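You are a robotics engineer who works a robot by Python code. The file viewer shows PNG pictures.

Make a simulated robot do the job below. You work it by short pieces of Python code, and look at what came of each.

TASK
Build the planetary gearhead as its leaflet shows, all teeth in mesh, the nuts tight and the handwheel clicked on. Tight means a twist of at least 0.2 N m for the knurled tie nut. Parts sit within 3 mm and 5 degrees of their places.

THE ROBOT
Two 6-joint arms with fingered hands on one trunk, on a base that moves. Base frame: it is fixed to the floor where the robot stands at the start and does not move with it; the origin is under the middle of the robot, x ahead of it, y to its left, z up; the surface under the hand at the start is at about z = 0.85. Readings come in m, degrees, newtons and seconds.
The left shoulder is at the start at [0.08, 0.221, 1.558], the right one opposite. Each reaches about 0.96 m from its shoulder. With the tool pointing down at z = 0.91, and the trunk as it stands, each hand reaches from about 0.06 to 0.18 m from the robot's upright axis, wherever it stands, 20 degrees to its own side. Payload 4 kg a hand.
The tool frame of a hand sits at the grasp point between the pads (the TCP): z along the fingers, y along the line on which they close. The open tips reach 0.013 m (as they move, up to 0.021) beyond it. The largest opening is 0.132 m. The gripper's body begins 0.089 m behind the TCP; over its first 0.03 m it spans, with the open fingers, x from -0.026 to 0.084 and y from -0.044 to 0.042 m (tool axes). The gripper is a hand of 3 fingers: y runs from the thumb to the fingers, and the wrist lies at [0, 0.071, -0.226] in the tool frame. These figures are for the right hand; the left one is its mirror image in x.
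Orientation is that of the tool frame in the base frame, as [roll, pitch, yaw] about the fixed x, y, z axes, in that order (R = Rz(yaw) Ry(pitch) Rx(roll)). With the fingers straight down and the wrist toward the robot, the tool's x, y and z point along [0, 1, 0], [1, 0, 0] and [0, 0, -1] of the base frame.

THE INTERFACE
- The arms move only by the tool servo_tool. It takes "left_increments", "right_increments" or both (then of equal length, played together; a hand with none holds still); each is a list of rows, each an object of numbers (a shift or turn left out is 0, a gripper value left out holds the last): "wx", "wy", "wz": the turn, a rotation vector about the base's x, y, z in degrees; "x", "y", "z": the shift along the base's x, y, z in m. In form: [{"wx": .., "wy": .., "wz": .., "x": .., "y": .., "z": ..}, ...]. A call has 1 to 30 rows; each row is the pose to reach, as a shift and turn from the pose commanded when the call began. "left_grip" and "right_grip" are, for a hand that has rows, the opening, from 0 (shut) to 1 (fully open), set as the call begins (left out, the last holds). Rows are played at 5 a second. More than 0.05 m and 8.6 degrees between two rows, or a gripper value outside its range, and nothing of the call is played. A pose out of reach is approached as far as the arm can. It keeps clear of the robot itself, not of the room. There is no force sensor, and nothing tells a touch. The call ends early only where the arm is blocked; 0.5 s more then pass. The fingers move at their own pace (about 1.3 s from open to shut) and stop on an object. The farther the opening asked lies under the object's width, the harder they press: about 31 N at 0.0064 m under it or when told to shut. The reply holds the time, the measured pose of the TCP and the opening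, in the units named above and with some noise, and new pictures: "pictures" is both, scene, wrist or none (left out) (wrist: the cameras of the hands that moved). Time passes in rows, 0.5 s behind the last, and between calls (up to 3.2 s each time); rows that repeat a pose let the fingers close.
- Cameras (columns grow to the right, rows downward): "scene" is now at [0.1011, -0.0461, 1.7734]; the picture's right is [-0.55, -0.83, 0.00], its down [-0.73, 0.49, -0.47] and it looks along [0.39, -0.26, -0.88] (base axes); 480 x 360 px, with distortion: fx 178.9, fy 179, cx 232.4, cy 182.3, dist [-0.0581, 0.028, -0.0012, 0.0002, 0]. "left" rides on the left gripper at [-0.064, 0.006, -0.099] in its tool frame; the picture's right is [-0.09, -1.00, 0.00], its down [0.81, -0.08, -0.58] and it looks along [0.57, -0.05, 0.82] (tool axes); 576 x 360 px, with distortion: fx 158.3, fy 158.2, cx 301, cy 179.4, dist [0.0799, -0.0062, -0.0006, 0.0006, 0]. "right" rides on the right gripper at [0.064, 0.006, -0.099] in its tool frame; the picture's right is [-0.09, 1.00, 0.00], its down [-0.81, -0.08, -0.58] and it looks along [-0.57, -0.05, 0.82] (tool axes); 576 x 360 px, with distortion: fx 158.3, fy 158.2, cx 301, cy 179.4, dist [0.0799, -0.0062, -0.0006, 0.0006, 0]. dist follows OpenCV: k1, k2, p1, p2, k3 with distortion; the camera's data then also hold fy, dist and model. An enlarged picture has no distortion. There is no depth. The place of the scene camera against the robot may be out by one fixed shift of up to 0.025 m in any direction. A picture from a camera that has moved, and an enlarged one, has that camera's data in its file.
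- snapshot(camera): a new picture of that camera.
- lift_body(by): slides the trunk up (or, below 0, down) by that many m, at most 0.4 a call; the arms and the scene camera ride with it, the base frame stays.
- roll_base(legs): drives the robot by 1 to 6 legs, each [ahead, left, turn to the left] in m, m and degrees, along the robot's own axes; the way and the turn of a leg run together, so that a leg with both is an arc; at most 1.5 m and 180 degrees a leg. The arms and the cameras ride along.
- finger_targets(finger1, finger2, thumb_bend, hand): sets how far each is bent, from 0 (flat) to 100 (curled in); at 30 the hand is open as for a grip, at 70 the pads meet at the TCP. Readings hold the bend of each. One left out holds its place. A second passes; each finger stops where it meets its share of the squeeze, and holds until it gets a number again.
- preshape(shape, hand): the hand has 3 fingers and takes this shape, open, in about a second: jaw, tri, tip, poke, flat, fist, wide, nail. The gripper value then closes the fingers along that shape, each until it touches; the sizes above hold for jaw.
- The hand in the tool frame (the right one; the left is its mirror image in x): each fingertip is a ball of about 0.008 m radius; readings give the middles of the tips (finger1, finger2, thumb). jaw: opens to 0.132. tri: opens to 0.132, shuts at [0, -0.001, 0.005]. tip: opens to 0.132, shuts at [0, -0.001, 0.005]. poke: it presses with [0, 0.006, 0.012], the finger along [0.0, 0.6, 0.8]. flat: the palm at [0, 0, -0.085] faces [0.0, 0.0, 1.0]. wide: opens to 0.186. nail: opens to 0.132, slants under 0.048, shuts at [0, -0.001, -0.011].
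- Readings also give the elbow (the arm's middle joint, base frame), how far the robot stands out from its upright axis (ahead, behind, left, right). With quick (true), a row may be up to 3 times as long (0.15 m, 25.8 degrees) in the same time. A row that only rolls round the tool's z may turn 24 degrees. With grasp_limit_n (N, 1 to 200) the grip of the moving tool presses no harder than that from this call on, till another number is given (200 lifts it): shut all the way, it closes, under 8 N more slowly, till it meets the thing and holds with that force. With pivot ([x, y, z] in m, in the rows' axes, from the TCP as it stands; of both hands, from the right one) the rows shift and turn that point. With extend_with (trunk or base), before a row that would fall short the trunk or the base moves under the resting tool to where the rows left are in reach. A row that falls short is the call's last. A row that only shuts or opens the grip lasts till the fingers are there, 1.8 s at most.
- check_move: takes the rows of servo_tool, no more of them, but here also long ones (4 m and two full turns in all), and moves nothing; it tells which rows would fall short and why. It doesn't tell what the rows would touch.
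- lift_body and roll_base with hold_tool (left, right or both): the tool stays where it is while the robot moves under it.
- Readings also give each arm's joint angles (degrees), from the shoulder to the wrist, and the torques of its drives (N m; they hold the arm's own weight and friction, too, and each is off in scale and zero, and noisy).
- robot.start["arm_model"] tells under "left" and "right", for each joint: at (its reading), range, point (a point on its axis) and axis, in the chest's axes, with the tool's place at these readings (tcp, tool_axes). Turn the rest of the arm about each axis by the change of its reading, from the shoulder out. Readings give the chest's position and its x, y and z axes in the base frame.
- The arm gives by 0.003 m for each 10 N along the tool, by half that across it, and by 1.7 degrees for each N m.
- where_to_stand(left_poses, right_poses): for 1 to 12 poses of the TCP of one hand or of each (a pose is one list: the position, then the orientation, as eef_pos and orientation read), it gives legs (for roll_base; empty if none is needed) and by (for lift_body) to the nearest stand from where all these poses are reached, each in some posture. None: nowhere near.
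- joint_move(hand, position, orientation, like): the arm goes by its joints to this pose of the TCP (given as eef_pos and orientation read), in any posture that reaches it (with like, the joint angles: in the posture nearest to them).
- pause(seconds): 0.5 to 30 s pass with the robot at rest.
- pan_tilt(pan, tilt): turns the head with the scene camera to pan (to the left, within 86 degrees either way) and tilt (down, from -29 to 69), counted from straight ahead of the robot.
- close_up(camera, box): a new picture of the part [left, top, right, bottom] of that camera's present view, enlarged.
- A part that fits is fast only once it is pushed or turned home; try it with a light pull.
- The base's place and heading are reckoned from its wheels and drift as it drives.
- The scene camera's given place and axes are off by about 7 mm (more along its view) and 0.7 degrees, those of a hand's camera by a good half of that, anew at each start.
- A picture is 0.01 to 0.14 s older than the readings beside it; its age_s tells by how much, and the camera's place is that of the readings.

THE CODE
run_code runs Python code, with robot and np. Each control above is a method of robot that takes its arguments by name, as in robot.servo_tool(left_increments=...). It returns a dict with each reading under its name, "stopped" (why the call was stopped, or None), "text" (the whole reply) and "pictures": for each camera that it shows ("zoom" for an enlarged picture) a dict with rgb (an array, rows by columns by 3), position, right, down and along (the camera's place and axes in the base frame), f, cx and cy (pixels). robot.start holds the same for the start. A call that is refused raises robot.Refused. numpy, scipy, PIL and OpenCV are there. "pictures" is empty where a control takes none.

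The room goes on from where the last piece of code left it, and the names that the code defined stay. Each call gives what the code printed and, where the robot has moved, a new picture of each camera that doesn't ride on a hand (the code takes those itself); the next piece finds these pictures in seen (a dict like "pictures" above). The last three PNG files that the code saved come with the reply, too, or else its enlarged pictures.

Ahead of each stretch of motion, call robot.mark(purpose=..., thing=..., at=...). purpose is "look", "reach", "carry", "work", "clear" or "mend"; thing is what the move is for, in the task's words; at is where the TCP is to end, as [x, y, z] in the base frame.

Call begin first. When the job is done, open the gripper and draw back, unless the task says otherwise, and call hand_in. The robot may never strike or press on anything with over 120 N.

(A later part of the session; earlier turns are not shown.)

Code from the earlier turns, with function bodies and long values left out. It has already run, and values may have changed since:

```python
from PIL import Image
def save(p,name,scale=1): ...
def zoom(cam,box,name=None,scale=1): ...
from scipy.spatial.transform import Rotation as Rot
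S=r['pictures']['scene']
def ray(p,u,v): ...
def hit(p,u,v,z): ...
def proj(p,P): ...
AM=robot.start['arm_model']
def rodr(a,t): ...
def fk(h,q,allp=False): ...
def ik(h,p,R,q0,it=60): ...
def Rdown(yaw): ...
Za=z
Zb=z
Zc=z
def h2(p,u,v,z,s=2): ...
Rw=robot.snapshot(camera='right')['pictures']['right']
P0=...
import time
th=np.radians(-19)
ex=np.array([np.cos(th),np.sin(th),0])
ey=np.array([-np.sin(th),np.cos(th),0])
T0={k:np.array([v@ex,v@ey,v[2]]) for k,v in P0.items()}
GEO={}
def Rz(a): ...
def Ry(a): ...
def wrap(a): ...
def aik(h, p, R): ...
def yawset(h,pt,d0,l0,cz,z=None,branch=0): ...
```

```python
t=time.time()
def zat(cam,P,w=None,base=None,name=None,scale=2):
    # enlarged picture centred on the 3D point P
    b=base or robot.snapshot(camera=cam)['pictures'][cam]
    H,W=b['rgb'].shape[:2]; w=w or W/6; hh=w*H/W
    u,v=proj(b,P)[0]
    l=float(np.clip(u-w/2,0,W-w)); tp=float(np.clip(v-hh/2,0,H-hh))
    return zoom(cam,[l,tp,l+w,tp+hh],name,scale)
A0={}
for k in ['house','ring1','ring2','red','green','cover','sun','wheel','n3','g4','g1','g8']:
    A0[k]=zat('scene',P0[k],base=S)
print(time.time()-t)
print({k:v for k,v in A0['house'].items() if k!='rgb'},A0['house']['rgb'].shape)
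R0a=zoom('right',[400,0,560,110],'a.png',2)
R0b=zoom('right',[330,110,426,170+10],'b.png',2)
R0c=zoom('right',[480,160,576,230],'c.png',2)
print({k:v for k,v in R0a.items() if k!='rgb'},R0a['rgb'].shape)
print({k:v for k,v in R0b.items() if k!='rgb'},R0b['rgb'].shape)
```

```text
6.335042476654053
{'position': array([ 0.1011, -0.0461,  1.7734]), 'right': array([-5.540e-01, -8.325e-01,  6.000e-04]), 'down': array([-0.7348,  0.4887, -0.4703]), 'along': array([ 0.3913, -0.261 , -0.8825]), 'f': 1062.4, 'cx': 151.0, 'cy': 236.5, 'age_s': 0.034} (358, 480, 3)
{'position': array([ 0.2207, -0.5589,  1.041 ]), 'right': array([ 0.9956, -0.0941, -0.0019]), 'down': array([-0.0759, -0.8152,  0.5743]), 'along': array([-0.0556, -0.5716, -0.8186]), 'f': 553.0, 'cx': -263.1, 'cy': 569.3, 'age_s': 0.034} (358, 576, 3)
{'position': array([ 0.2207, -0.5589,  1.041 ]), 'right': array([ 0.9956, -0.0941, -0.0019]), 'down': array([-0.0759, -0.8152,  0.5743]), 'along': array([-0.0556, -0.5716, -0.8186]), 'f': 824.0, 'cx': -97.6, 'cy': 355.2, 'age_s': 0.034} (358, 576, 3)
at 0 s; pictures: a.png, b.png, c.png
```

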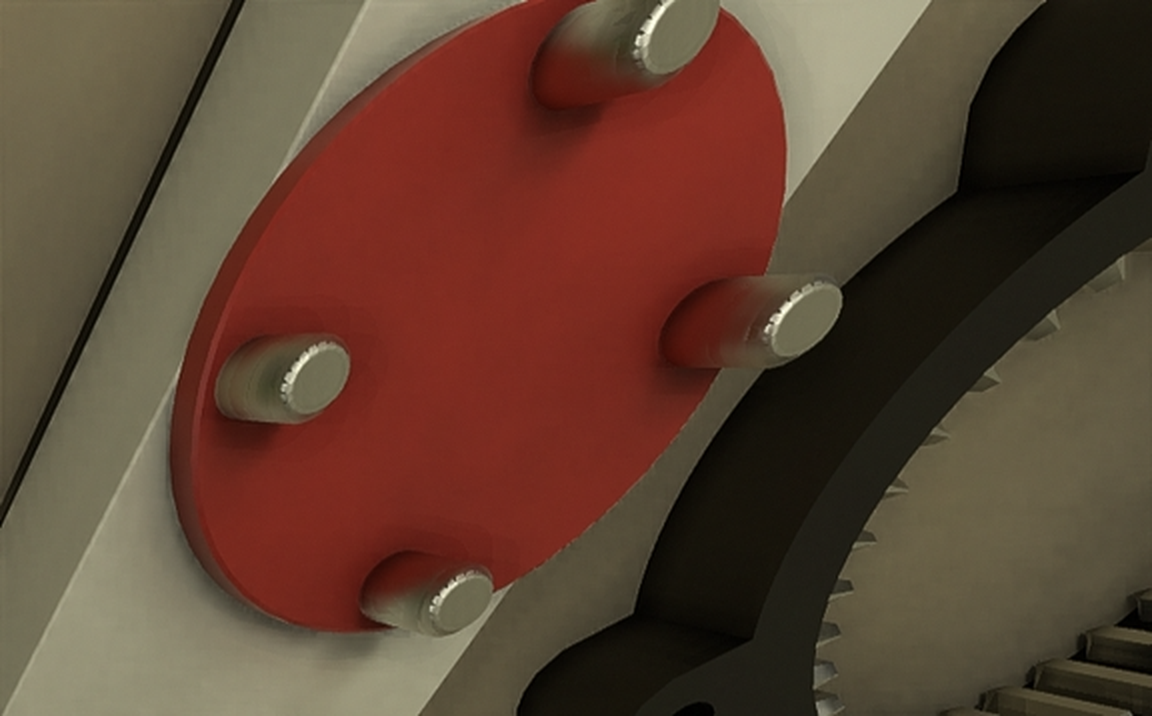

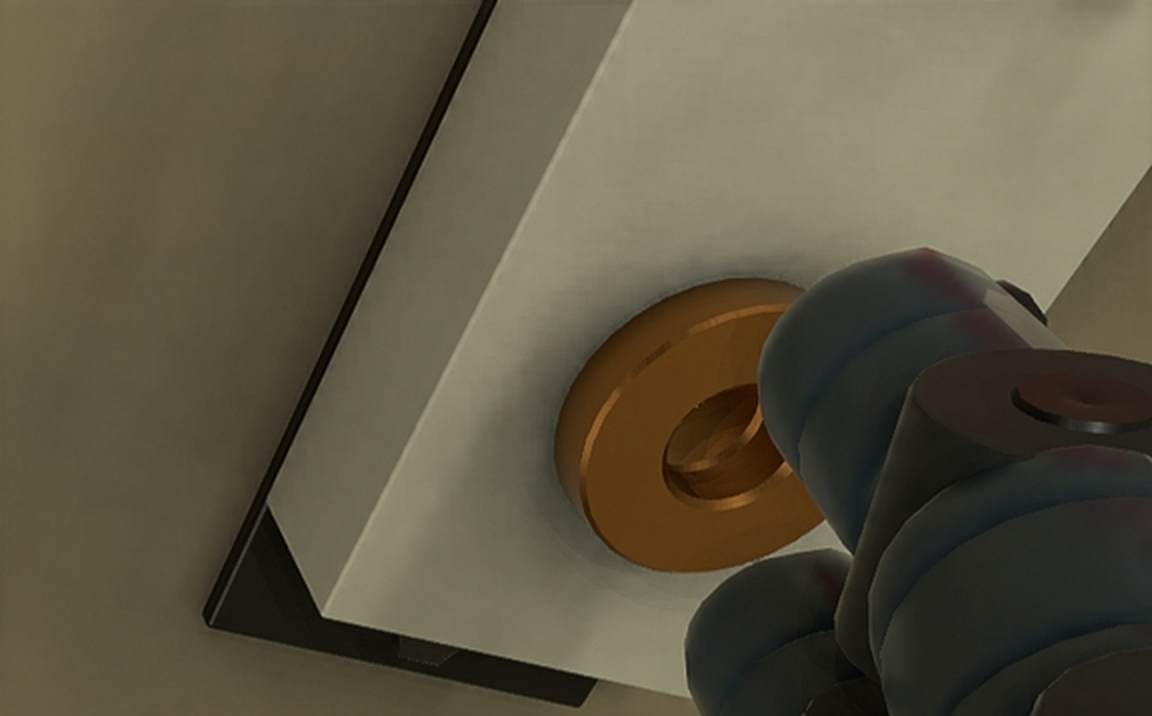

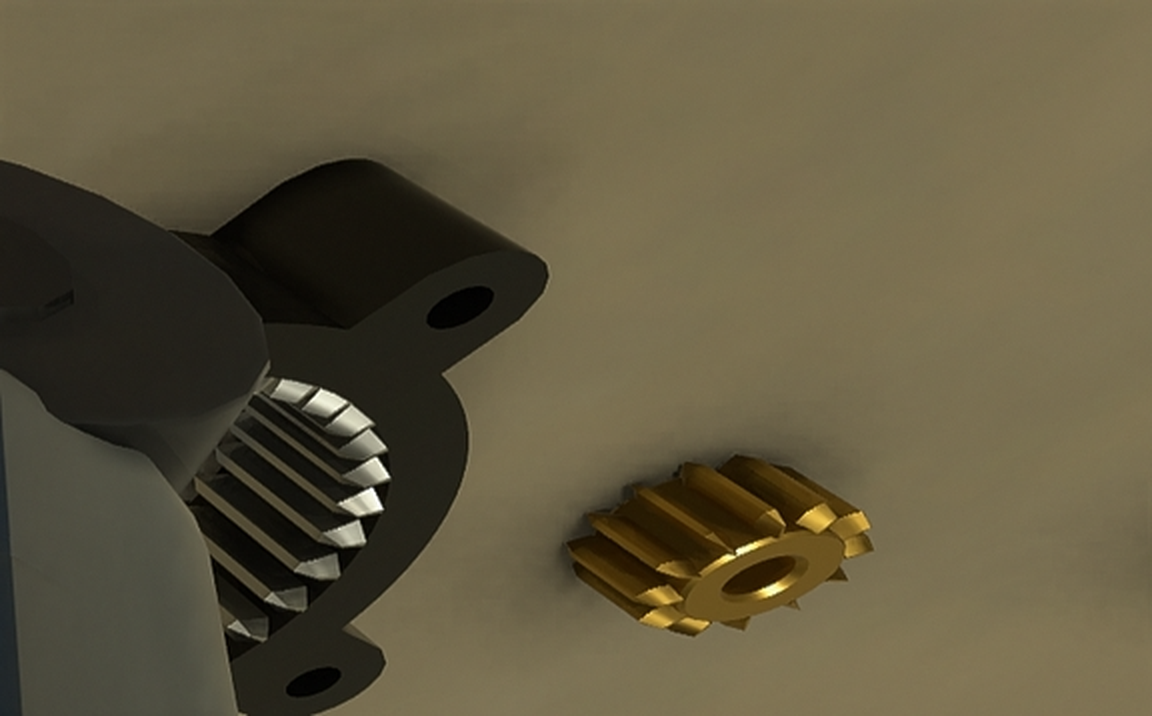

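```python
from scipy.spatial.transform import Slerp
ST=dict(robot.start); LOG=[]
def upd(r):
    global ST
    ST.update({k:v for k,v in r.items() if k not in('pictures','text')}); LOG.append({k:v for k,v in ST.items() if k not in ('pictures','text','arm_model')})
    if r.get('stopped'): print('STOPPED:',r['stopped'])
    return r
def pose(h,st=None):
    st=st or ST
    return np.array(st[h+'_eef_pos']),Rot.from_euler('xyz',st[h+'_orientation'],degrees=True).as_matrix()
def chest(): return np.array(ST['chest position']),np.array(ST['chest axes'])
def toch(p,R): c,A=chest(); return A@(p-c),A@R
def frch(p,R): c,A=chest(); return A.T@p+c,A.T@R
def near_ik(h,p,R,qref=None):
    qref=np.array(ST[h+'_joint angles']) if qref is None else qref
    o=aik(h,*toch(p,R))
    if not o: return None,-99
    return min(o,key=lambda a:np.abs(a[0]-qref).sum())
CMD={h:pose(h) for h in('left','right')}
def rows_of(h,poses):
    p0,R0=CMD[h]; out=[]
    for p,R in poses:
        w=np.degrees(Rot.from_matrix(R@R0.T).as_rotvec()); d=p-p0
        out.append(dict(x=float(d[0]),y=float(d[1]),z=float(d[2]),wx=float(w[0]),wy=float(w[1]),wz=float(w[2])))
    return out
def steps(h,poses):
    ps=[CMD[h]]+list(poses)
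    return max(np.linalg.norm(a[0]-b[0]) for a,b in zip(ps,ps[1:])),max(np.degrees(Rot.from_matrix(a[1]@b[1].T).magnitude()) for a,b in zip(ps,ps[1:]))
def play(left=None,right=None,**kw):
    a={}
    n=max(len(left or []),len(right or []))
    for h,ps in(('left',left),('right',right)):
        if ps: 
            ps=list(ps)+[ps[-1]]*(n-len(ps)); a[h+'_increments']=rows_of(h,ps)
    r=upd(robot.servo_tool(**a,**kw))
    for h,ps in(('left',left),('right',right)):
        if ps:
            CMD[h]=ps[-1] if not r.get('stopped') else pose(h)
            p,R=pose(h); print(h,'t',ST['time'],'pos',p,'ori',ST[h+'_orientation'],'err mm',((p-ps[-1][0])*1e3).round(1),'deg',np.degrees(Rot.from_matrix(R@ps[-1][1].T).as_rotvec()).round(2),'open',ST[h+'_opening'])
    return r
def ease(n): 
    t=np.arange(1,n+1)/n; a=0.25
    v=lambda t: np.where(t<a,t*t/(2*a),np.where(t>1-a,1-a-(1-t)**2/(2*a),t-a/2))/(1-a)
    return v(t)
def jpath(h,pe,Re,n,lift=0.0,qe=None):
    q0=np.array(ST[h+'_joint angles'],float)
    if qe is None: qe=min([o for o in aik(h,*toch(pe,Re)) if o[0][5]<0],key=lambda o:-o[1])[0]
    ps,Rs=frch(*fk(h,q0)); dp=CMD[h][0]-ps; out=[]
    for s in ease(n):
        p,R=frch(*fk(h,q0+(qe-q0)*s)); p=p+dp*(1-s)+np.array([0,0,lift*np.sin(np.pi*s**0.6)])
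        out.append((p,R))
    out[-1]=(pe,Re)
    return out,qe
Lp,ql=jpath('left',np.array([0.36,0.38,1.16]),Rdown(190),30,0.0)
Rp,qr=jpath('right',np.array([0.335,-0.315,1.13]),Rdown(-15),30,0.03)
print(ql.round(),qr.round(),steps('left',Lp),steps('right',Rp))
for (p,R),(p2,R2) in zip(Lp[::2],Rp[::2]): print(p.round(3),R[:,2].round(2),p2.round(3),R2[:,2].round(2), near_ik('right',p2,R2)[1].round())
print(robot.check_move(left_increments=rows_of('left',Lp),right_increments=rows_of('right',Rp))['text'])
```

```text
[  40.    5.    0.  126.   57. -138.  102.] [  34.   -7.    0.  134.   51. -129.  103.] (np.float64(0.02108938867254336), np.float64(5.4872918475303925)) (np.float64(0.02401507315718711), np.float64(6.66120849598475))
[0.601 0.222 0.943] [ 0.01  0.   -1.  ] [ 0.217 -0.624  0.944] [ 0.01 -0.01 -1.  ] 7.0
[0.602 0.229 0.945] [ 0.02  0.   -1.  ] [ 0.229 -0.624  0.954] [ 0.04 -0.04 -1.  ] 5.0
[0.604 0.243 0.952] [ 0.04  0.01 -1.  ] [ 0.251 -0.624  0.967] [ 0.1  -0.11 -0.99] 3.0
[0.604 0.264 0.963] [ 0.06  0.03 -1.  ] [ 0.281 -0.62   0.984] [ 0.18 -0.2  -0.96] 0.0
[0.599 0.289 0.978] [ 0.08  0.04 -1.  ] [ 0.313 -0.611  1.005] [ 0.24 -0.29 -0.92] -2.0
[0.587 0.313 0.996] [ 0.09  0.06 -0.99] [ 0.338 -0.596  1.024] [ 0.28 -0.36 -0.89] -4.0
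[0.57  0.334 1.015] [ 0.09  0.06 -0.99] [ 0.358 -0.575  1.041] [ 0.28 -0.4  -0.87] -6.0
[0.549 0.352 1.036] [ 0.08  0.06 -0.99] [ 0.371 -0.548  1.056] [ 0.27 -0.41 -0.87] -8.0
[0.522 0.367 1.057] [ 0.07  0.05 -1.  ] [ 0.379 -0.515  1.069] [ 0.25 -0.39 -0.89] -9.0
[0.492 0.377 1.08 ] [ 0.06  0.04 -1.  ] [ 0.381 -0.476  1.08 ] [ 0.22 -0.34 -0.92] -10.0
[0.459 0.384 1.102] [ 0.05  0.03 -1.  ] [ 0.377 -0.434  1.092] [ 0.17 -0.26 -0.95] -11.0
[0.423 0.386 1.124] [ 0.03  0.02 -1.  ] [ 0.367 -0.389  1.105] [ 0.12 -0.17 -0.98] -12.0
[0.393 0.384 1.142] [ 0.02  0.01 -1.  ] [ 0.354 -0.352  1.117] [ 0.07 -0.09 -0.99] -13.0
[0.372 0.381 1.153] [ 0.01 -0.   -1.  ] [ 0.343 -0.328  1.125] [ 0.03 -0.03 -1.  ] -13.0
[0.362 0.379 1.159] [ 0. -0. -1.] [ 0.337 -0.316  1.13 ] [ 0.01 -0.   -1.  ] -14.0
left hand would fall short: row 4, 5, 6, 7, 8, 9, 10, 11, 12, 13, 14, 15, 16, 17, 18, 19, 20, 21, 22, 23, 24, 25, 26, 27, 28, 29, 30 (row 4: joint 5 at its end (1 is at the shoulder); short by 0.007 m and 3.0 degrees; no clear posture reaches the last pose from here; it does with the base 0.0 m ahead and 0.3 to the left; with extend_with the robot looks for a place from which the rows are in reach)
right hand would fall short: row 9, 10, 11, 12, 13, 14, 15, 16, 17, 18, 19, 20, 21, 22, 23, 24, 25, 26, 27, 28, 29, 30 (row 9: joint 5 at its end (1 is at the shoulder); short by 0.021 m and 7.0 degrees; no clear posture reaches the last pose from here; it does with the base -0.141 m ahead and -0.141 to the left; with extend_with the robot looks for a place from which the rows are in reach)
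left fingertips at the last pose, as now bent (base frame): [[0.357, 0.455, 1.156], [0.334, 0.451, 1.157], [0.371, 0.306, 1.157]]
right fingertips at the last pose, as now bent (base frame): [[0.326, -0.389, 1.127], [0.302, -0.383, 1.127], [0.353, -0.242, 1.127]]
at 0 s; pictures: scene
```

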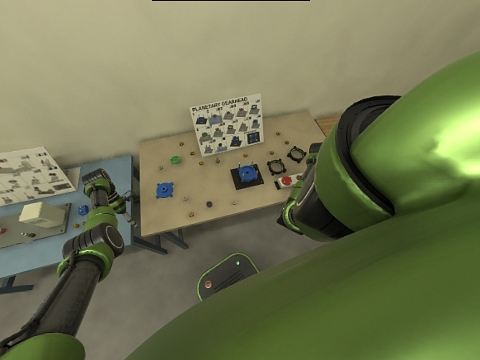

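```python
def yrange(h,pt,z,d0,l0,cz,mg=2):
    p=np.array([pt[0]-d0,pt[1]-l0,z-cz]); ok=[]
    for yaw in range(-180,180,2):
        o=[a for a in aik(h,p,Rdown(yaw)) if a[0][5]<0 and a[1]>mg and a[0][6]>-20]
        if o: ok.append(yaw if h=='right' else yaw%360)
    return (min(ok),max(ok)) if ok else None
for d0 in (0.1,0.18):
  for cz in (1.58,1.52,1.45,1.38):
    print(d0,cz)
    for h,ks in [('right',['house','bush','red','ring1','ring2','g5','g6','g7','g8','n4']),('left',['house','g1','g2','g3','g4','green','sun','cover','n1','wheel'])]:
        print('  ',h,[(k,yrange(h,T0[k],0.93 if k=='house' else 0.87,d0,-0.21,cz)) for k in ks],'hi',yrange(h,T0['house'],1.03,d0,-0.21,cz))
```

```text
0.1 1.58
   right [('house', (-58, 80)), ('bush', (-98, 46)), ('red', (-84, 58)), ('ring1', (-82, 114)), ('ring2', (-100, -10)), ('g5', (-70, -52)), ('g6', (-84, -20)), ('g7', None), ('g8', None), ('n4', (-114, 84))] hi (-56, 42)
   left [('house', (40, 234)), ('g1', None), ('g2', None), ('g3', (232, 266)), ('g4', (148, 288)), ('green', None), ('sun', (218, 256)), ('cover', (200, 292)), ('n1', None), ('wheel', (128, 266))] hi (134, 232)
0.1 1.52
   right [('house', (-56, 52)), ('bush', (-96, 16)), ('red', (-84, 30)), ('ring1', (-82, 46)), ('ring2', (-100, 42)), ('g5', (-68, -2)), ('g6', (-84, 22)), ('g7', (-96, -50)), ('g8', None), ('n4', (-112, 12))] hi (-54, 28)
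   left [('house', (122, 232)), ('g1', None), ('g2', None), ('g3', (188, 264)), ('g4', (174, 286)), ('green', None), ('sun', (174, 254)), ('cover', (146, 290)), ('n1', None), ('wheel', (154, 266))] hi (146, 230)
0.1 1.45
   right [('house', (-54, 34)), ('bush', (-96, -2)), ('red', (-82, 12)), ('ring1', (-80, 20)), ('ring2', (-98, 18)), ('g5', (-66, 36)), ('g6', (-82, 56)), ('g7', (-94, -12)), ('g8', None), ('n4', (-112, -12))] hi (-52, 14)
   left [('house', (140, 232)), ('g1', None), ('g2', (232, 268)), ('g3', (148, 262)), ('g4', (192, 286)), ('green', (228, 276)), ('sun', (134, 252)), ('cover', (174, 290)), ('n1', (240, 286)), ('wheel', (170, 264))] hi (160, 230)
0.1 1.38
   right [('house', (-54, 20)), ('bush', (-94, -16)), ('red', (-82, -4)), ('ring1', (-80, 6)), ('ring2', (-98, -4)), ('g5', (-64, 58)), ('g6', (-80, 18)), ('g7', (-94, 20)), ('g8', (-90, -46)), ('n4', (-110, -26))] hi (-50, -2)
   left [('house', (154, 230)), ('g1', None), ('g2', (200, 266)), ('g3', (150, 262)), ('g4', (206, 284)), ('green', (200, 276)), ('sun', (142, 252)), ('cover', (194, 288)), ('n1', (210, 284)), ('wheel', (186, 264))] hi (176, 228)
0.18 1.58
   right [('house', (-52, 66)), ('bush', (-102, 34)), ('red', (-86, 52)), ('ring1', (-82, 66)), ('ring2', (-104, 94)), ('g5', (-66, 24)), ('g6', (-84, 58)), ('g7', (-98, -26)), ('g8', None), ('n4', (-120, 30))] hi (-50, 40)
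   left [('house', (106, 228)), ('g1', None), ('g2', (252, 270)), ('g3', (162, 264)), ('g4', (158, 296)), ('green', (248, 280)), ('sun', (148, 254)), ('cover', (98, 296)), ('n1', (268, 290)), ('wheel', (130, 268))] hi (134, 226)
0.18 1.52
   right [('house', (-52, 48)), ('bush', (-102, 10)), ('red', (-86, 26)), ('ring1', (-82, 34)), ('ring2', (-102, 24)), ('g5', (-64, 74)), ('g6', (-82, 56)), ('g7', (-96, 16)), ('g8', (-94, -48)), ('n4', (-120, -4))] hi (-50, 28)
   left [('house', (126, 228)), ('g1', None), ('g2', (202, 268)), ('g3', (68, 264)), ('g4', (184, 294)), ('green', (204, 278)), ('sun', (58, 252)), ('cover', (166, 296)), ('n1', (220, 288)), ('wheel', (156, 266))] hi (148, 226)
0.18 1.45
   right [('house', (-50, 34)), ('bush', (-100, -8)), ('red', (-84, 8)), ('ring1', (-80, 14)), ('ring2', (-102, 0)), ('g5', (-62, 54)), ('g6', (-82, 24)), ('g7', (-96, 32)), ('g8', (-92, -10)), ('n4', (-118, -22))] hi (-48, 12)
   left [('house', (142, 226)), ('g1', None), ('g2', (164, 266)), ('g3', (150, 262)), ('g4', (202, 294)), ('green', (164, 278)), ('sun', (140, 250)), ('cover', (192, 294)), ('n1', (182, 288)), ('wheel', (174, 266))] hi (162, 224)
0.18 1.38
   right [('house', (-48, 20)), ('bush', (-100, -22)), ('red', (-84, -6)), ('ring1', (-80, 0)), ('ring2', (-100, -16)), ('g5', (-62, 32)), ('g6', (-80, 6)), ('g7', (-94, 4)), ('g8', (-90, 20)), ('n4', (-116, -38))] hi (-46, -6)
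   left [('house', (156, 224)), ('g1', (224, 270)), ('g2', (120, 266)), ('g3', (170, 260)), ('g4', (216, 294)), ('green', (164, 276)), ('sun', (158, 250)), ('cover', (208, 294)), ('n1', (170, 286)), ('wheel', (188, 266))] hi (180, 222)
at 0 s; pictures: none, as the robot has not moved
```

```python
Lp,ql=jpath('left',np.array([0.40,0.38,1.01]),Rdown(205),30,0.0)
Rp,qr=jpath('right',np.array([0.335,-0.30,1.0]),Rdown(-20),30,0.03)
print(ql.round(),qr.round(),steps('left',Lp),steps('right',Rp))
for (p,R),(p2,R2) in zip(Lp[::2],Rp[::2]): print(p.round(3),R[:,2].round(2),near_ik('left',p,R)[1].round(),p2.round(3),R2[:,2].round(2), near_ik('right',p2,R2)[1].round(), 'lowest tip',min((p2+R2@np.array(f))[2] for f in ST['right_fingertips']).round(3))
print(robot.check_move(left_increments=rows_of('left',Lp),right_increments=rows_of('right',Rp))['text'])
```

```text
[  37.   -2.    0.  107.   42. -109.   91.] [  32.  -16.    0.  119.   41. -107.   89.] (np.float64(0.01418574385546107), np.float64(5.425368233926311)) (np.float64(0.02270108122963772), np.float64(5.853025510598557))
[0.6   0.222 0.942] [ 0.01  0.   -1.  ] 1.0 [ 0.217 -0.624  0.944] [ 0. -0. -1.] 7.0 lowest tip 0.939
[0.6   0.229 0.941] [ 0.02  0.01 -1.  ] 1.0 [ 0.227 -0.622  0.95 ] [ 0.03 -0.04 -1.  ] 6.0 lowest tip 0.943
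[0.599 0.244 0.938] [ 0.04  0.02 -1.  ] 1.0 [ 0.247 -0.618  0.956] [ 0.09 -0.1  -0.99] 5.0 lowest tip 0.944
[0.595 0.265 0.936] [ 0.07  0.05 -1.  ] 1.0 [ 0.273 -0.61   0.962] [ 0.16 -0.18 -0.97] 3.0 lowest tip 0.943
[0.587 0.291 0.935] [ 0.1   0.08 -0.99] 2.0 [ 0.302 -0.597  0.968] [ 0.23 -0.27 -0.94] 3.0 lowest tip 0.941
[0.574 0.315 0.936] [ 0.1   0.11 -0.99] 2.0 [ 0.325 -0.579  0.974] [ 0.27 -0.33 -0.9 ] 2.0 lowest tip 0.94
[0.557 0.336 0.939] [ 0.1   0.13 -0.99] 2.0 [ 0.342 -0.557  0.978] [ 0.28 -0.38 -0.88] 3.0 lowest tip 0.939
[0.538 0.354 0.945] [ 0.09  0.15 -0.98] 3.0 [ 0.354 -0.53   0.981] [ 0.27 -0.41 -0.87] 3.0 lowest tip 0.941
[0.516 0.368 0.951] [ 0.07  0.15 -0.99] 3.0 [ 0.361 -0.499  0.982] [ 0.25 -0.4  -0.88] 4.0 lowest tip 0.944
[0.492 0.378 0.96 ] [ 0.05  0.14 -0.99] 4.0 [ 0.363 -0.463  0.983] [ 0.21 -0.37 -0.91] 5.0 lowest tip 0.949
[0.467 0.384 0.971] [ 0.03  0.11 -0.99] 4.0 [ 0.361 -0.423  0.984] [ 0.16 -0.3  -0.94] 6.0 lowest tip 0.958
[0.441 0.385 0.984] [ 0.01  0.08 -1.  ] 5.0 [ 0.355 -0.379  0.987] [ 0.11 -0.21 -0.97] 7.0 lowest tip 0.969
[0.421 0.383 0.996] [ 0.01  0.04 -1.  ] 5.0 [ 0.347 -0.341  0.992] [ 0.06 -0.11 -0.99] 7.0 lowest tip 0.981
[0.408 0.38  1.005] [ 0.    0.01 -1.  ] 6.0 [ 0.34  -0.315  0.997] [ 0.02 -0.04 -1.  ] 8.0 lowest tip 0.991
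[0.401 0.379 1.009] [ 0. -0. -1.] 6.0 [ 0.337 -0.301  1.   ] [ 0.01 -0.   -1.  ] 8.0 lowest tip 0.995
every row is in reach
left fingertips at the last pose, as now bent (base frame): [[0.378, 0.452, 1.006], [0.356, 0.442, 1.006], [0.43, 0.312, 1.007]]
right fingertips at the last pose, as now bent (base frame): [[0.319, -0.373, 0.997], [0.297, -0.365, 0.997], [0.359, -0.229, 0.997]]
at 0 s; pictures: scene
```

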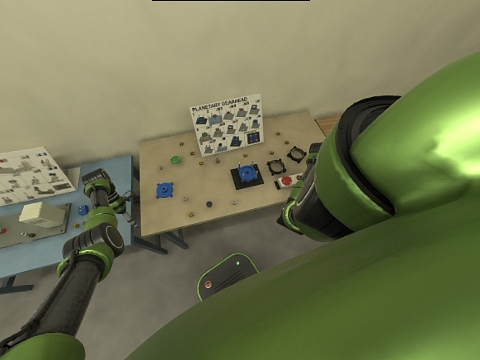

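```python
tops=[(173,486),(330,452),(381,583),(219,621)]; bases=[(170,553),(319,519),(369,648),(214,684)]
for nm,pp in(('tops',tops),('bases',bases)):
    for z in (0.89,0.90,0.91,0.94,0.95,0.96,0.97):
        Q=np.array([h2(Zc,*a,z) for a in pp]); print(nm,z,Q.mean(0).round(4),np.linalg.norm(Q-np.roll(Q,1,0),axis=1).mean().round(4))
Q=np.array([h2(Zc,*a,0.955) for a in tops]); print(Q.round(3))
print(min(np.linalg.norm(p+R@np.array(f)-q) for p,R in Rp for f in ST['right_fingertips'] for q in Q))
```

```text
tops 0.89 [ 0.5288 -0.4424  0.89  ] 0.0822
tops 0.9 [ 0.5239 -0.4379  0.9   ] 0.0813
tops 0.91 [ 0.5191 -0.4334  0.91  ] 0.0804
tops 0.94 [ 0.5046 -0.42    0.94  ] 0.0776
tops 0.95 [ 0.4997 -0.4155  0.95  ] 0.0766
tops 0.96 [ 0.4949 -0.411   0.96  ] 0.0757
tops 0.97 [ 0.49   -0.4065  0.97  ] 0.0748
bases 0.89 [ 0.5    -0.4168  0.89  ] 0.0774
bases 0.9 [ 0.4955 -0.4126  0.9   ] 0.0765
bases 0.91 [ 0.491  -0.4084  0.91  ] 0.0756
bases 0.94 [ 0.4774 -0.3958  0.94  ] 0.073
bases 0.95 [ 0.4729 -0.3916  0.95  ] 0.0721
bases 0.96 [ 0.4684 -0.3874  0.96  ] 0.0712
bases 0.97 [ 0.4639 -0.3832  0.97  ] 0.0703
[[ 0.546 -0.389  0.955]
 [ 0.52  -0.462  0.955]
 [ 0.449 -0.438  0.955]
 [ 0.474 -0.365  0.955]]
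0.10284192717717797
at 0 s; pictures: none, as the robot has not moved
```

```python
robot.mark(purpose='reach',thing='bush',at=[0.325,-0.641,1.0])
r=play(left=Lp,right=Rp,left_grip=0.5,right_grip=0.5)
tgt=0.18*ex-0.21*ey; x0,y0,h0=ST['robot x, y, heading']; dth=np.radians(-19-h0)
v=Rz(-dth/2-np.radians(h0))@(tgt-np.array([x0,y0,0]))*(dth/2)/np.sin(dth/2); print(v)
r=upd(robot.roll_base(legs=[[float(v[0]),float(v[1]),float(np.degrees(dth))]]))
print(r['text'])
CMD={h:pose(h) for h in('left','right')}
p=robot.snapshot(camera='right')['pictures']['right']; save(p,'right.png',2)
```

```text
left t 7.2 pos [0.398  0.3816 1.0117] ori [180.0, -0.3, -155.1] err mm [-2.   1.6  1.7] deg [-0.13  0.27 -0.1 ] open 0.0658
right t 7.2 pos [ 0.3337 -0.3005  1.0015] ori [179.8, 0.1, -19.9] err mm [-1.3 -0.5  1.5] deg [-0.15  0.16  0.1 ] open 0.0653
[ 0.14445365 -0.23592475  0.        ]
time: 10.1
left_eef_pos: [0.6016, -0.0259, 1.012]
left_orientation: [-180.0, -0.2, -174.1]
left_opening: 0.0658
left_shape: jaw
left_bend: [50.0, 50.0, 50.0]
left_fingertips: [[-0.0127, 0.0412, 0.005], [0.0119, 0.0404, 0.0054], [0.0003, -0.0414, 0.0035]]
left_joint angles: [37.9, -1.9, 0.0, 107.6, 41.9, -110.4, 90.6]
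left_joint torques: [-0.46, 8.67, 0.58, 5.18, 0.47, 0.07, 0.16]
left_elbow: [0.2705, -0.065, 1.1797]
right_eef_pos: [0.3186, -0.6482, 1.0023]
right_orientation: [179.7, 0.0, -38.7]
right_opening: 0.0653
right_shape: jaw
right_bend: [50.0, 50.0, 50.0]
right_fingertips: [[0.012, 0.0398, 0.005], [-0.0114, 0.0403, 0.0049], [0.0001, -0.0421, 0.0035]]
right_joint angles: [32.5, -16.7, 0.0, 119.7, 41.0, -108.0, 88.7]
right_joint torques: [-0.42, 2.62, -0.96, 6.79, 0.2, 0.03, -0.14]
right_elbow: [0.0613, -0.4389, 1.1881]
trunk travel left (down, up): [-0.811, 0.029]
robot x, y, heading: [0.099, -0.2582, -19.0]
stands out: [0.48, 0.29, 0.512, 0.43]
chest position: [0.1032, -0.2581, 1.5581]
chest axes: [[0.9463, -0.3234, -0.0008], [0.3234, 0.9463, -0.0008], [0.001, 0.0005, 1.0]]
head pan, tilt: [-33.6, 61.8]
at 10 s; pictures: scene, right.png
```

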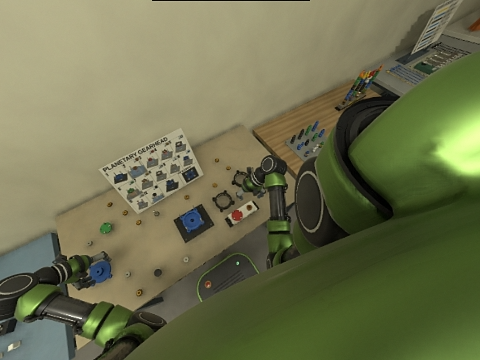

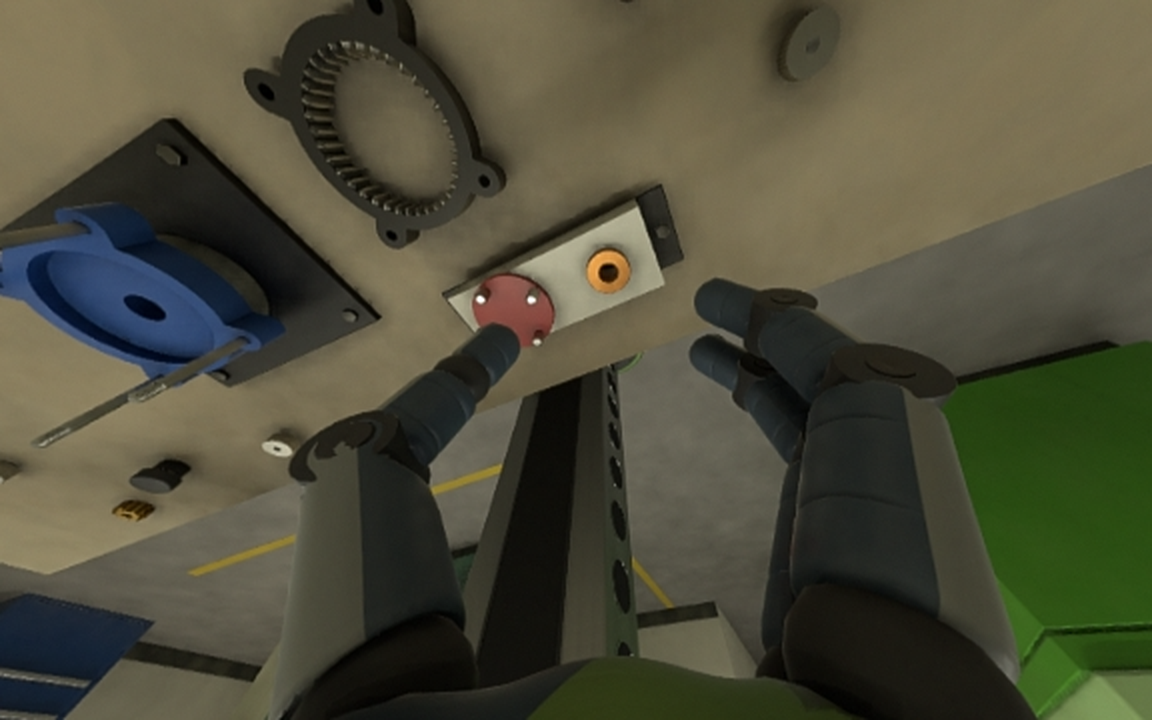

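```python
def snap(c): 
    p=robot.snapshot(camera=c)['pictures'][c]; return p
S1=snap('scene'); R1=snap('right'); L1=snap('left'); ST1=dict(ST)
H=np.array([0.4955,-0.4126,0.90])
V={}
V['s1_house']=zat('scene',H+[0,0,0.01],w=56,base=S1,name='a.png')
V['s1_bush']=zat('scene',(P0['bush']+P0['red'])/2,w=56,base=S1,name='b.png')
save(L1,'left.png',2)
for k in ['ring1','ring2','green','cover','sun','wheel','n3','g4','g1','g8']:
    V['s1_'+k]=zat('scene',P0[k],base=S1)
print({k:v for k,v in V['s1_house'].items() if k!='rgb'})
print({k:v for k,v in R1.items() if k!='rgb'})
p,R=pose('right'); print(R.T@(R1['position']-p),R.T@R1['right'],R.T@R1['down'],R.T@R1['along'])
```

```text
{'position': array([ 0.1804, -0.3302,  1.7736]), 'right': array([-0.7934, -0.6087,  0.0011]), 'down': array([-0.5369,  0.699 , -0.4723]), 'along': array([ 0.2867, -0.3753, -0.8814]), 'f': 1496.5, 'cx': 582.6, 'cy': -129.8, 'age_s': 0.022}
{'position': array([ 0.3664, -0.6929,  1.1018]), 'right': array([-0.696 , -0.718 ,  0.0084]), 'down': array([-0.5843,  0.5732,  0.5746]), 'along': array([-0.4175,  0.395 , -0.8183]), 'f': 158.3, 'cx': 301.0, 'cy': 179.4, 'fy': 158.2, 'dist': array([ 0.0799, -0.0062, -0.0006,  0.0006,  0.    ]), 'model': 'radial', 'age_s': 0.022}
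[ 0.06525292  0.00551955 -0.09947246] [-0.09425534  0.99554826 -0.00318739] [-0.81439458 -0.07900372 -0.57502154] [-0.57280054 -0.05151514  0.81804148]
at 10 s; pictures: a.png, b.png, left.png
```

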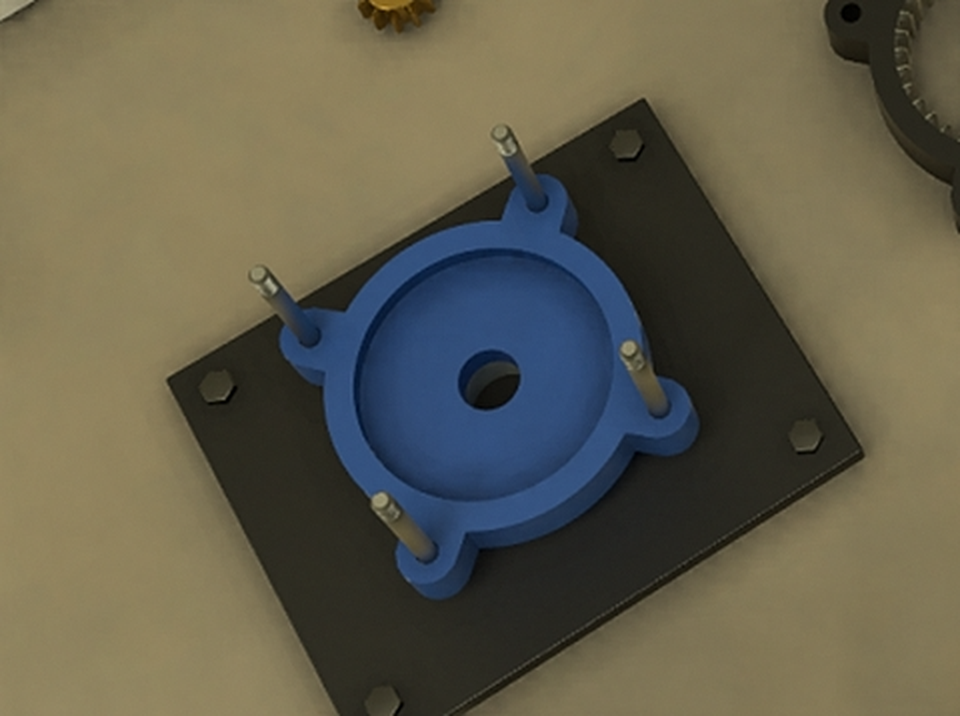

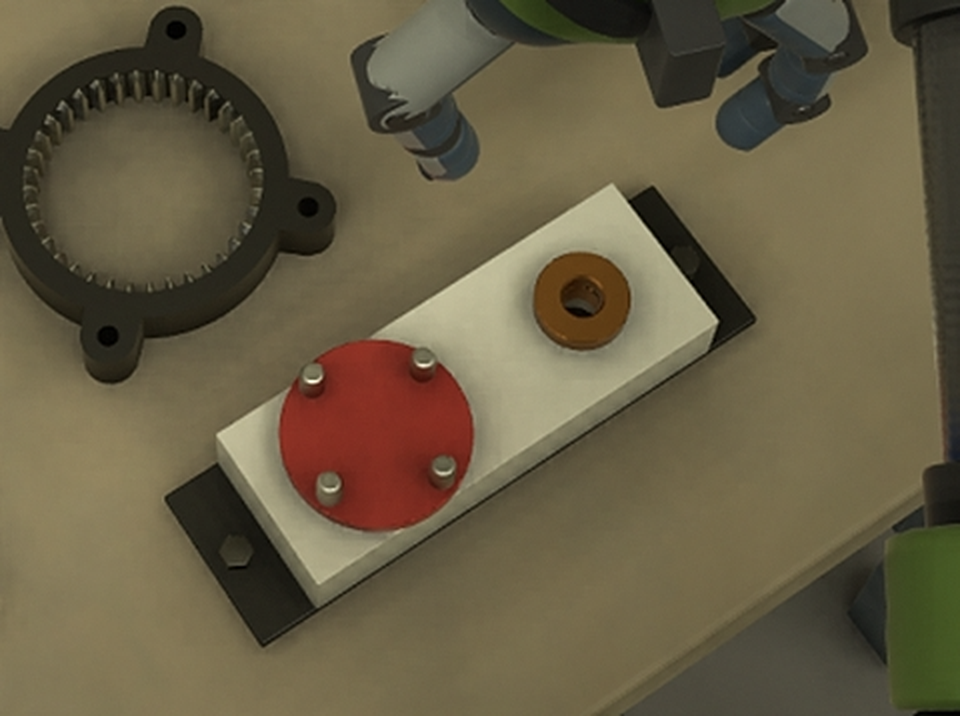

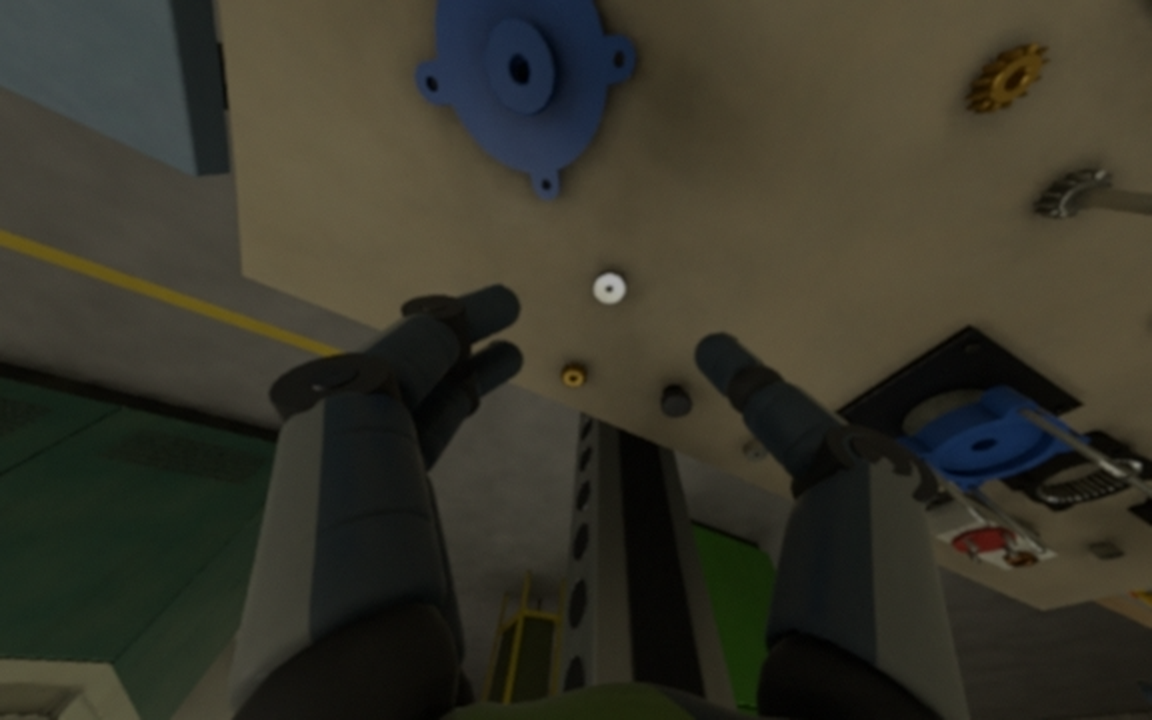

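```python
from scipy.ndimage import map_coordinates, gaussian_filter
from scipy.optimize import least_squares
from PIL import ImageDraw
CAL={c:np.zeros(6) for c in('scene','left','right')}
def camR(p):
    M=np.array([p['right'],p['down'],p['along']],float).T; U,_,Vt=np.linalg.svd(M); return U@Vt
def fix(p,cal=None):
    # picture with the calibrated camera place
    raw=p.get('raw',p); c=CAL[raw['cam']] if cal is None else cal; M=camR(raw); M2=M@Rot.from_rotvec(c[3:]).as_matrix()
    q=dict(raw); q.update(position=np.array(raw['position'])+M@c[:3],right=M2[:,0],down=M2[:,1],along=M2[:,2],raw=raw); return q
def snap(c):
    p=dict(robot.snapshot(camera=c)['pictures'][c]); p['cam']=c; p['t']=ST['time']; return fix(p)
def zoom(cam,box,name=None,scale=1):
    z=dict(robot.close_up(camera=cam,box=[float(b) for b in box])['pictures']['zoom']); z['cam']=cam; z['t']=ST['time']
    if name: save(z,name,scale)
    return fix(z)
_base={}
def base(cam):
    if cam not in _base or _base[cam]['t']!=ST['time']: _base[cam]=snap(cam)
    return _base[cam]
def look(cam,P,rad,name=None,scale=2,dz=0.0):
    # enlarged picture that holds a disc of radius rad round P (and dz above it)
    b=base(cam); Hh,W=b['rgb'].shape[:2]; a=np.linspace(0,2*np.pi,24)
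    C=np.array(P)+rad*np.c_[np.cos(a),np.sin(a),0*a]; uv=proj(b,np.r_[C,C+[0,0,dz]])
    lo,hi=uv.min(0),uv.max(0); c=(lo+hi)/2; w=max(hi[0]-lo[0],(hi[1]-lo[1])*W/Hh,W/8); w=min(w,W); hh=w*Hh/W
    l=np.clip(c[0]-w/2,0,W-w); tp=np.clip(c[1]-hh/2,0,Hh-hh)
    return zoom(cam,[l,tp,l+w,tp+hh],name,scale)
def sample(p,Pts,sig=0):
    uv=proj(p,Pts.reshape(-1,3)); im=p['rgb'].astype(float)
    if sig: im=gaussian_filter(im,(sig,sig,0))
    o=np.stack([map_coordinates(im[...,k],[uv[:,1],uv[:,0]],order=1,cval=np.nan) for k in range(3)],-1)
    return o.reshape(Pts.shape[:-1]+(3,))
def rect(p,c,half,n=480,gain=1.0):
    # top view: up = table depth (ex), left = ey
    g=np.linspace(half,-half,n); A,B=np.meshgrid(g,g,indexing='ij')
    o=np.nan_to_num(sample(p,np.array(c)+A[...,None]*ex+B[...,None]*ey))
    return (255*np.clip(o/255*gain,0,1)).astype('uint8')
def circ(c,r,n=90,a0=0,a1=360):
    a=np.radians(np.linspace(a0,a1,n)); return np.array(c)+r*(np.cos(a)[:,None]*ex+np.sin(a)[:,None]*ey)
def draw(p,curves=(),pts=(),name=None,scale=2,gamma=1.0):
    im=Image.fromarray((255*(p['rgb']/255.)**gamma).astype('uint8')); im=im.resize((im.width*scale,im.height*scale),Image.BICUBIC); d=ImageDraw.Draw(im)
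    cols=['cyan','magenta','lime','yellow','red','white']
    for i,C in enumerate(curves):
        for u,v in (proj(p,C)+0.5)*scale-0.5: d.point((u,v),fill=cols[i%6]); d.point((u+1,v),fill=cols[i%6])
    for P in pts:
        u,v=(proj(p,P)[0]+0.5)*scale-0.5; d.line((u-6,v,u+6,v),fill='red'); d.line((u,v-6,u,v+6),fill='red')
    if name: im.save(name)
    return im
def tile(ims,name,cols=2):
    ims=[Image.fromarray(i) if isinstance(i,np.ndarray) else i for i in ims]
    w=max(i.width for i in ims); h=max(i.height for i in ims); o=Image.new('RGB',(w*min(cols,len(ims)),h*((len(ims)+cols-1)//cols)))
    for k,i in enumerate(ims): o.paste(i,((k%cols)*w,(k//cols)*h))
    o.save(name)
def fitc(p,c,r,win=0.0015,arc=(0,360),pol=0,fixr=False,n=120,it=3,ch=None,tol=None):
    # fit a horizontal circle at height c[2]; pol=+1: brighter outside
    c=np.array(c,float); px=np.linalg.norm(c-p['position'])/p['f']; tol=tol or 0.6*px
    for k in range(it):
        a=np.radians(np.linspace(arc[0],arc[1],n,endpoint=False)); U=np.cos(a)[:,None]*ex+np.sin(a)[:,None]*ey
        w=min(max(win/(2**k),2.5*px),r*0.9); s=np.arange(-w-2*px,w+2*px,px/3)
        I=sample(p,c+(r+s)[None,:,None]*U[:,None,:],0.6); G=np.gradient(I,axis=1)
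        g=np.linalg.norm(G,axis=2) if pol==0 else np.maximum(pol*(G@(np.array(ch) if ch is not None else np.ones(3)/1.7)),0)
        g=np.nan_to_num(g); g[:,:6]=0; g[:,-6:]=0; j=g.argmax(1); m=g[np.arange(n),j]; ok=(m>0.25*np.percentile(m,70))&(j>6)&(j<len(s)-7)
        jj=np.clip(j,2,len(s)-3); y0,y1,y2=[g[np.arange(n),jj+d] for d in(-2,0,2)]
        off=np.clip((y0-y2)/(y0-2*y1+y2-1e-9),-2,2); E=(c+(r+s[jj]+off*px/3)[:,None]*U)[ok]
        if len(E)<6: return None
        rng=np.random.default_rng(0); best=(-1,)
        for t in range(200):
            Q=E[rng.choice(len(E),3,replace=False),:2]
            try: sol=np.linalg.solve(np.c_[2*Q,np.ones(3)],(Q**2).sum(1))
            except: continue
            rr=np.sqrt(max(sol[2]+sol[:2]@sol[:2],0))
            if abs(rr-r)>(w if not fixr else 1.5*px+0.02*r): continue
            cnt=(np.abs(np.linalg.norm(E[:,:2]-sol[:2],axis=1)-rr)<tol).sum()
            if cnt>best[0]: best=(cnt,sol[:2],rr)
        x0=np.r_[best[1],best[2]] if best[0]>0 else np.r_[c[:2],r]
        f=lambda x: np.linalg.norm(E[:,:2]-x[:2],axis=1)-(r if fixr else x[2])
        x=least_squares(f,x0,loss='cauchy',f_scale=tol/2,x_scale=1e-3).x; res=f(x); c[:2]=x[:2]
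        if not fixr: r=x[2]
    inl=np.abs(res)<tol*1.3
    return dict(c=c,r=r,E=E[inl],n=int(inl.sum()),rms=float(res[inl].std()),p=p)
def tf(P): P=np.array(P); return np.round([P@ex*1e3,P@ey*1e3,P[2]*1e3],2)
def ft(d,l,z): return (d*ex+l*ey+np.array([0,0,z]))/1e3
def rep(n,o): print(n,None if o is None else (tf(o['c']).tolist(),'r %.2f'%(o['r']*1e3),o['n'],'rms %.3f'%(o['rms']*1e3)))
for k in V: V[k]=fix(dict(V[k],cam='scene',t=10.1))
for k in A0: A0[k]=fix(dict(A0[k],cam='scene',t=0))
R0a,R0b,R0c=[fix(dict(x,cam='right',t=0)) for x in(R0a,R0b,R0c)]
b=base('right'); Pb=h2(b,608,271,0.885); Pr=h2(b,512,312,0.885); print(tf(Pb),tf(Pr),tf(h2(V['s1_bush'],581,298,.885)),tf(h2(V['s1_bush'],376,434,.885)))
V['r1_bush']=look('right',Pb,0.025,'a.png'); V['r1_red']=look('right',Pr,0.04,'b.png')
V['r1_house']=look('right',H,0.065,'c.png',dz=0.06)
```

```text
[ 499.79 -508.25  885.  ] [ 501.82 -430.02  885.  ] [ 502.48 -508.54  885.  ] [ 501.54 -431.11  885.  ]
at 10 s; pictures: a.png, b.png, c.png
```

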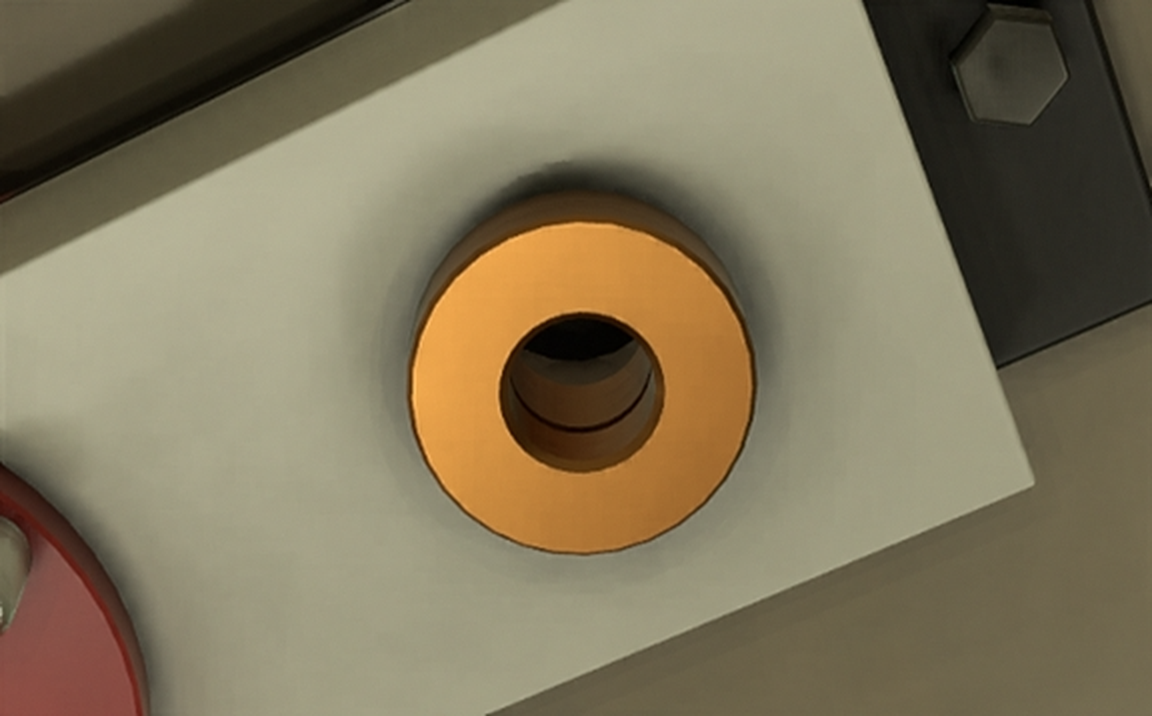

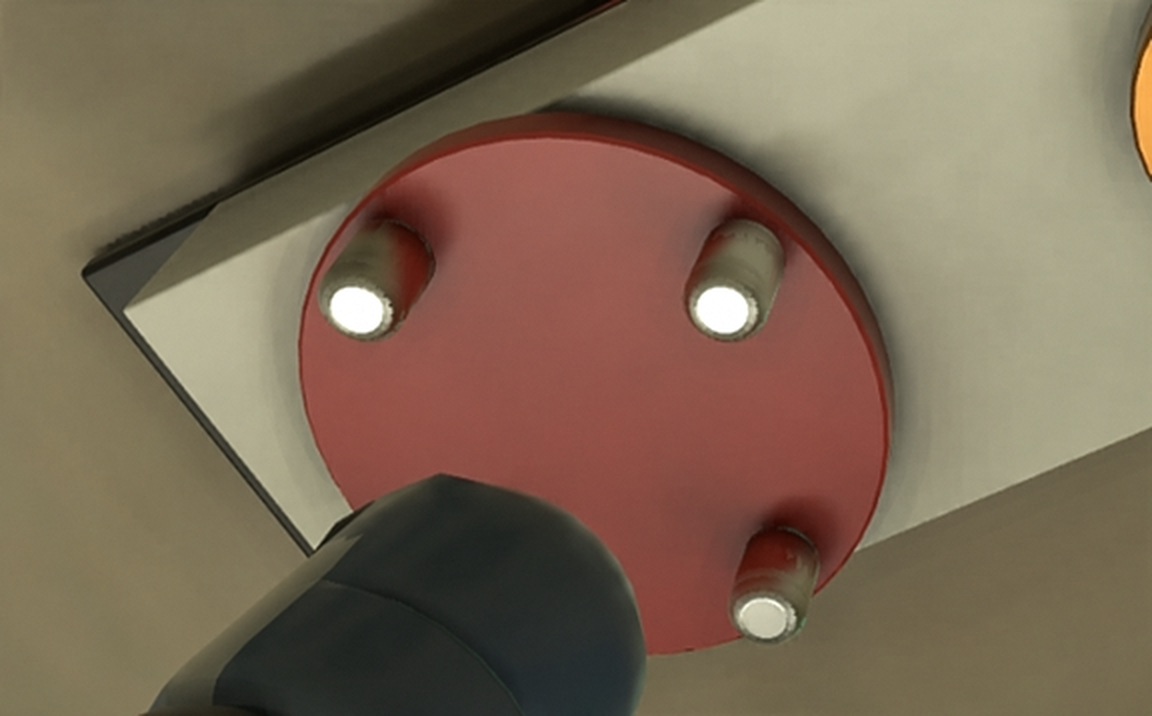

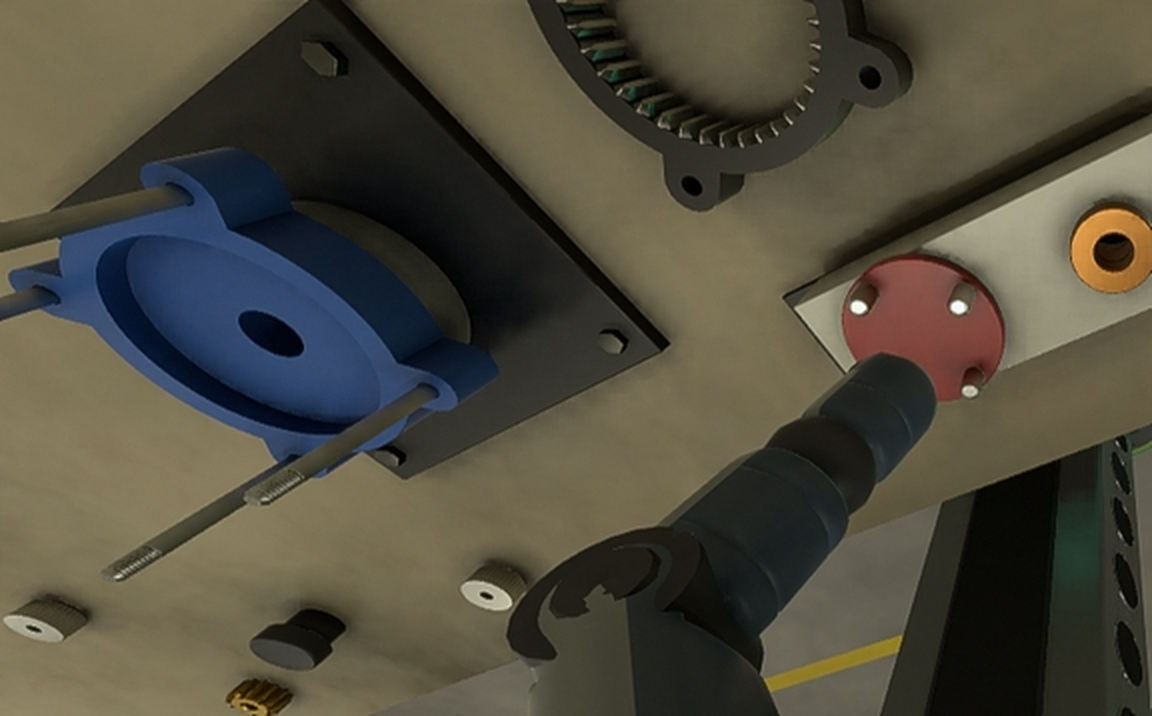

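```python
V['l1_house']=look('left',H,0.085,'a.png',dz=0.06)
V['l1_cover']=look('left',P0['cover'],0.07,'b.png')
V['l1_n']=look('left',(P0['n2']+P0['wheel'])/2,0.11,'c.png')
```

```text
at 10 s; pictures: a.png, b.png, c.png
```

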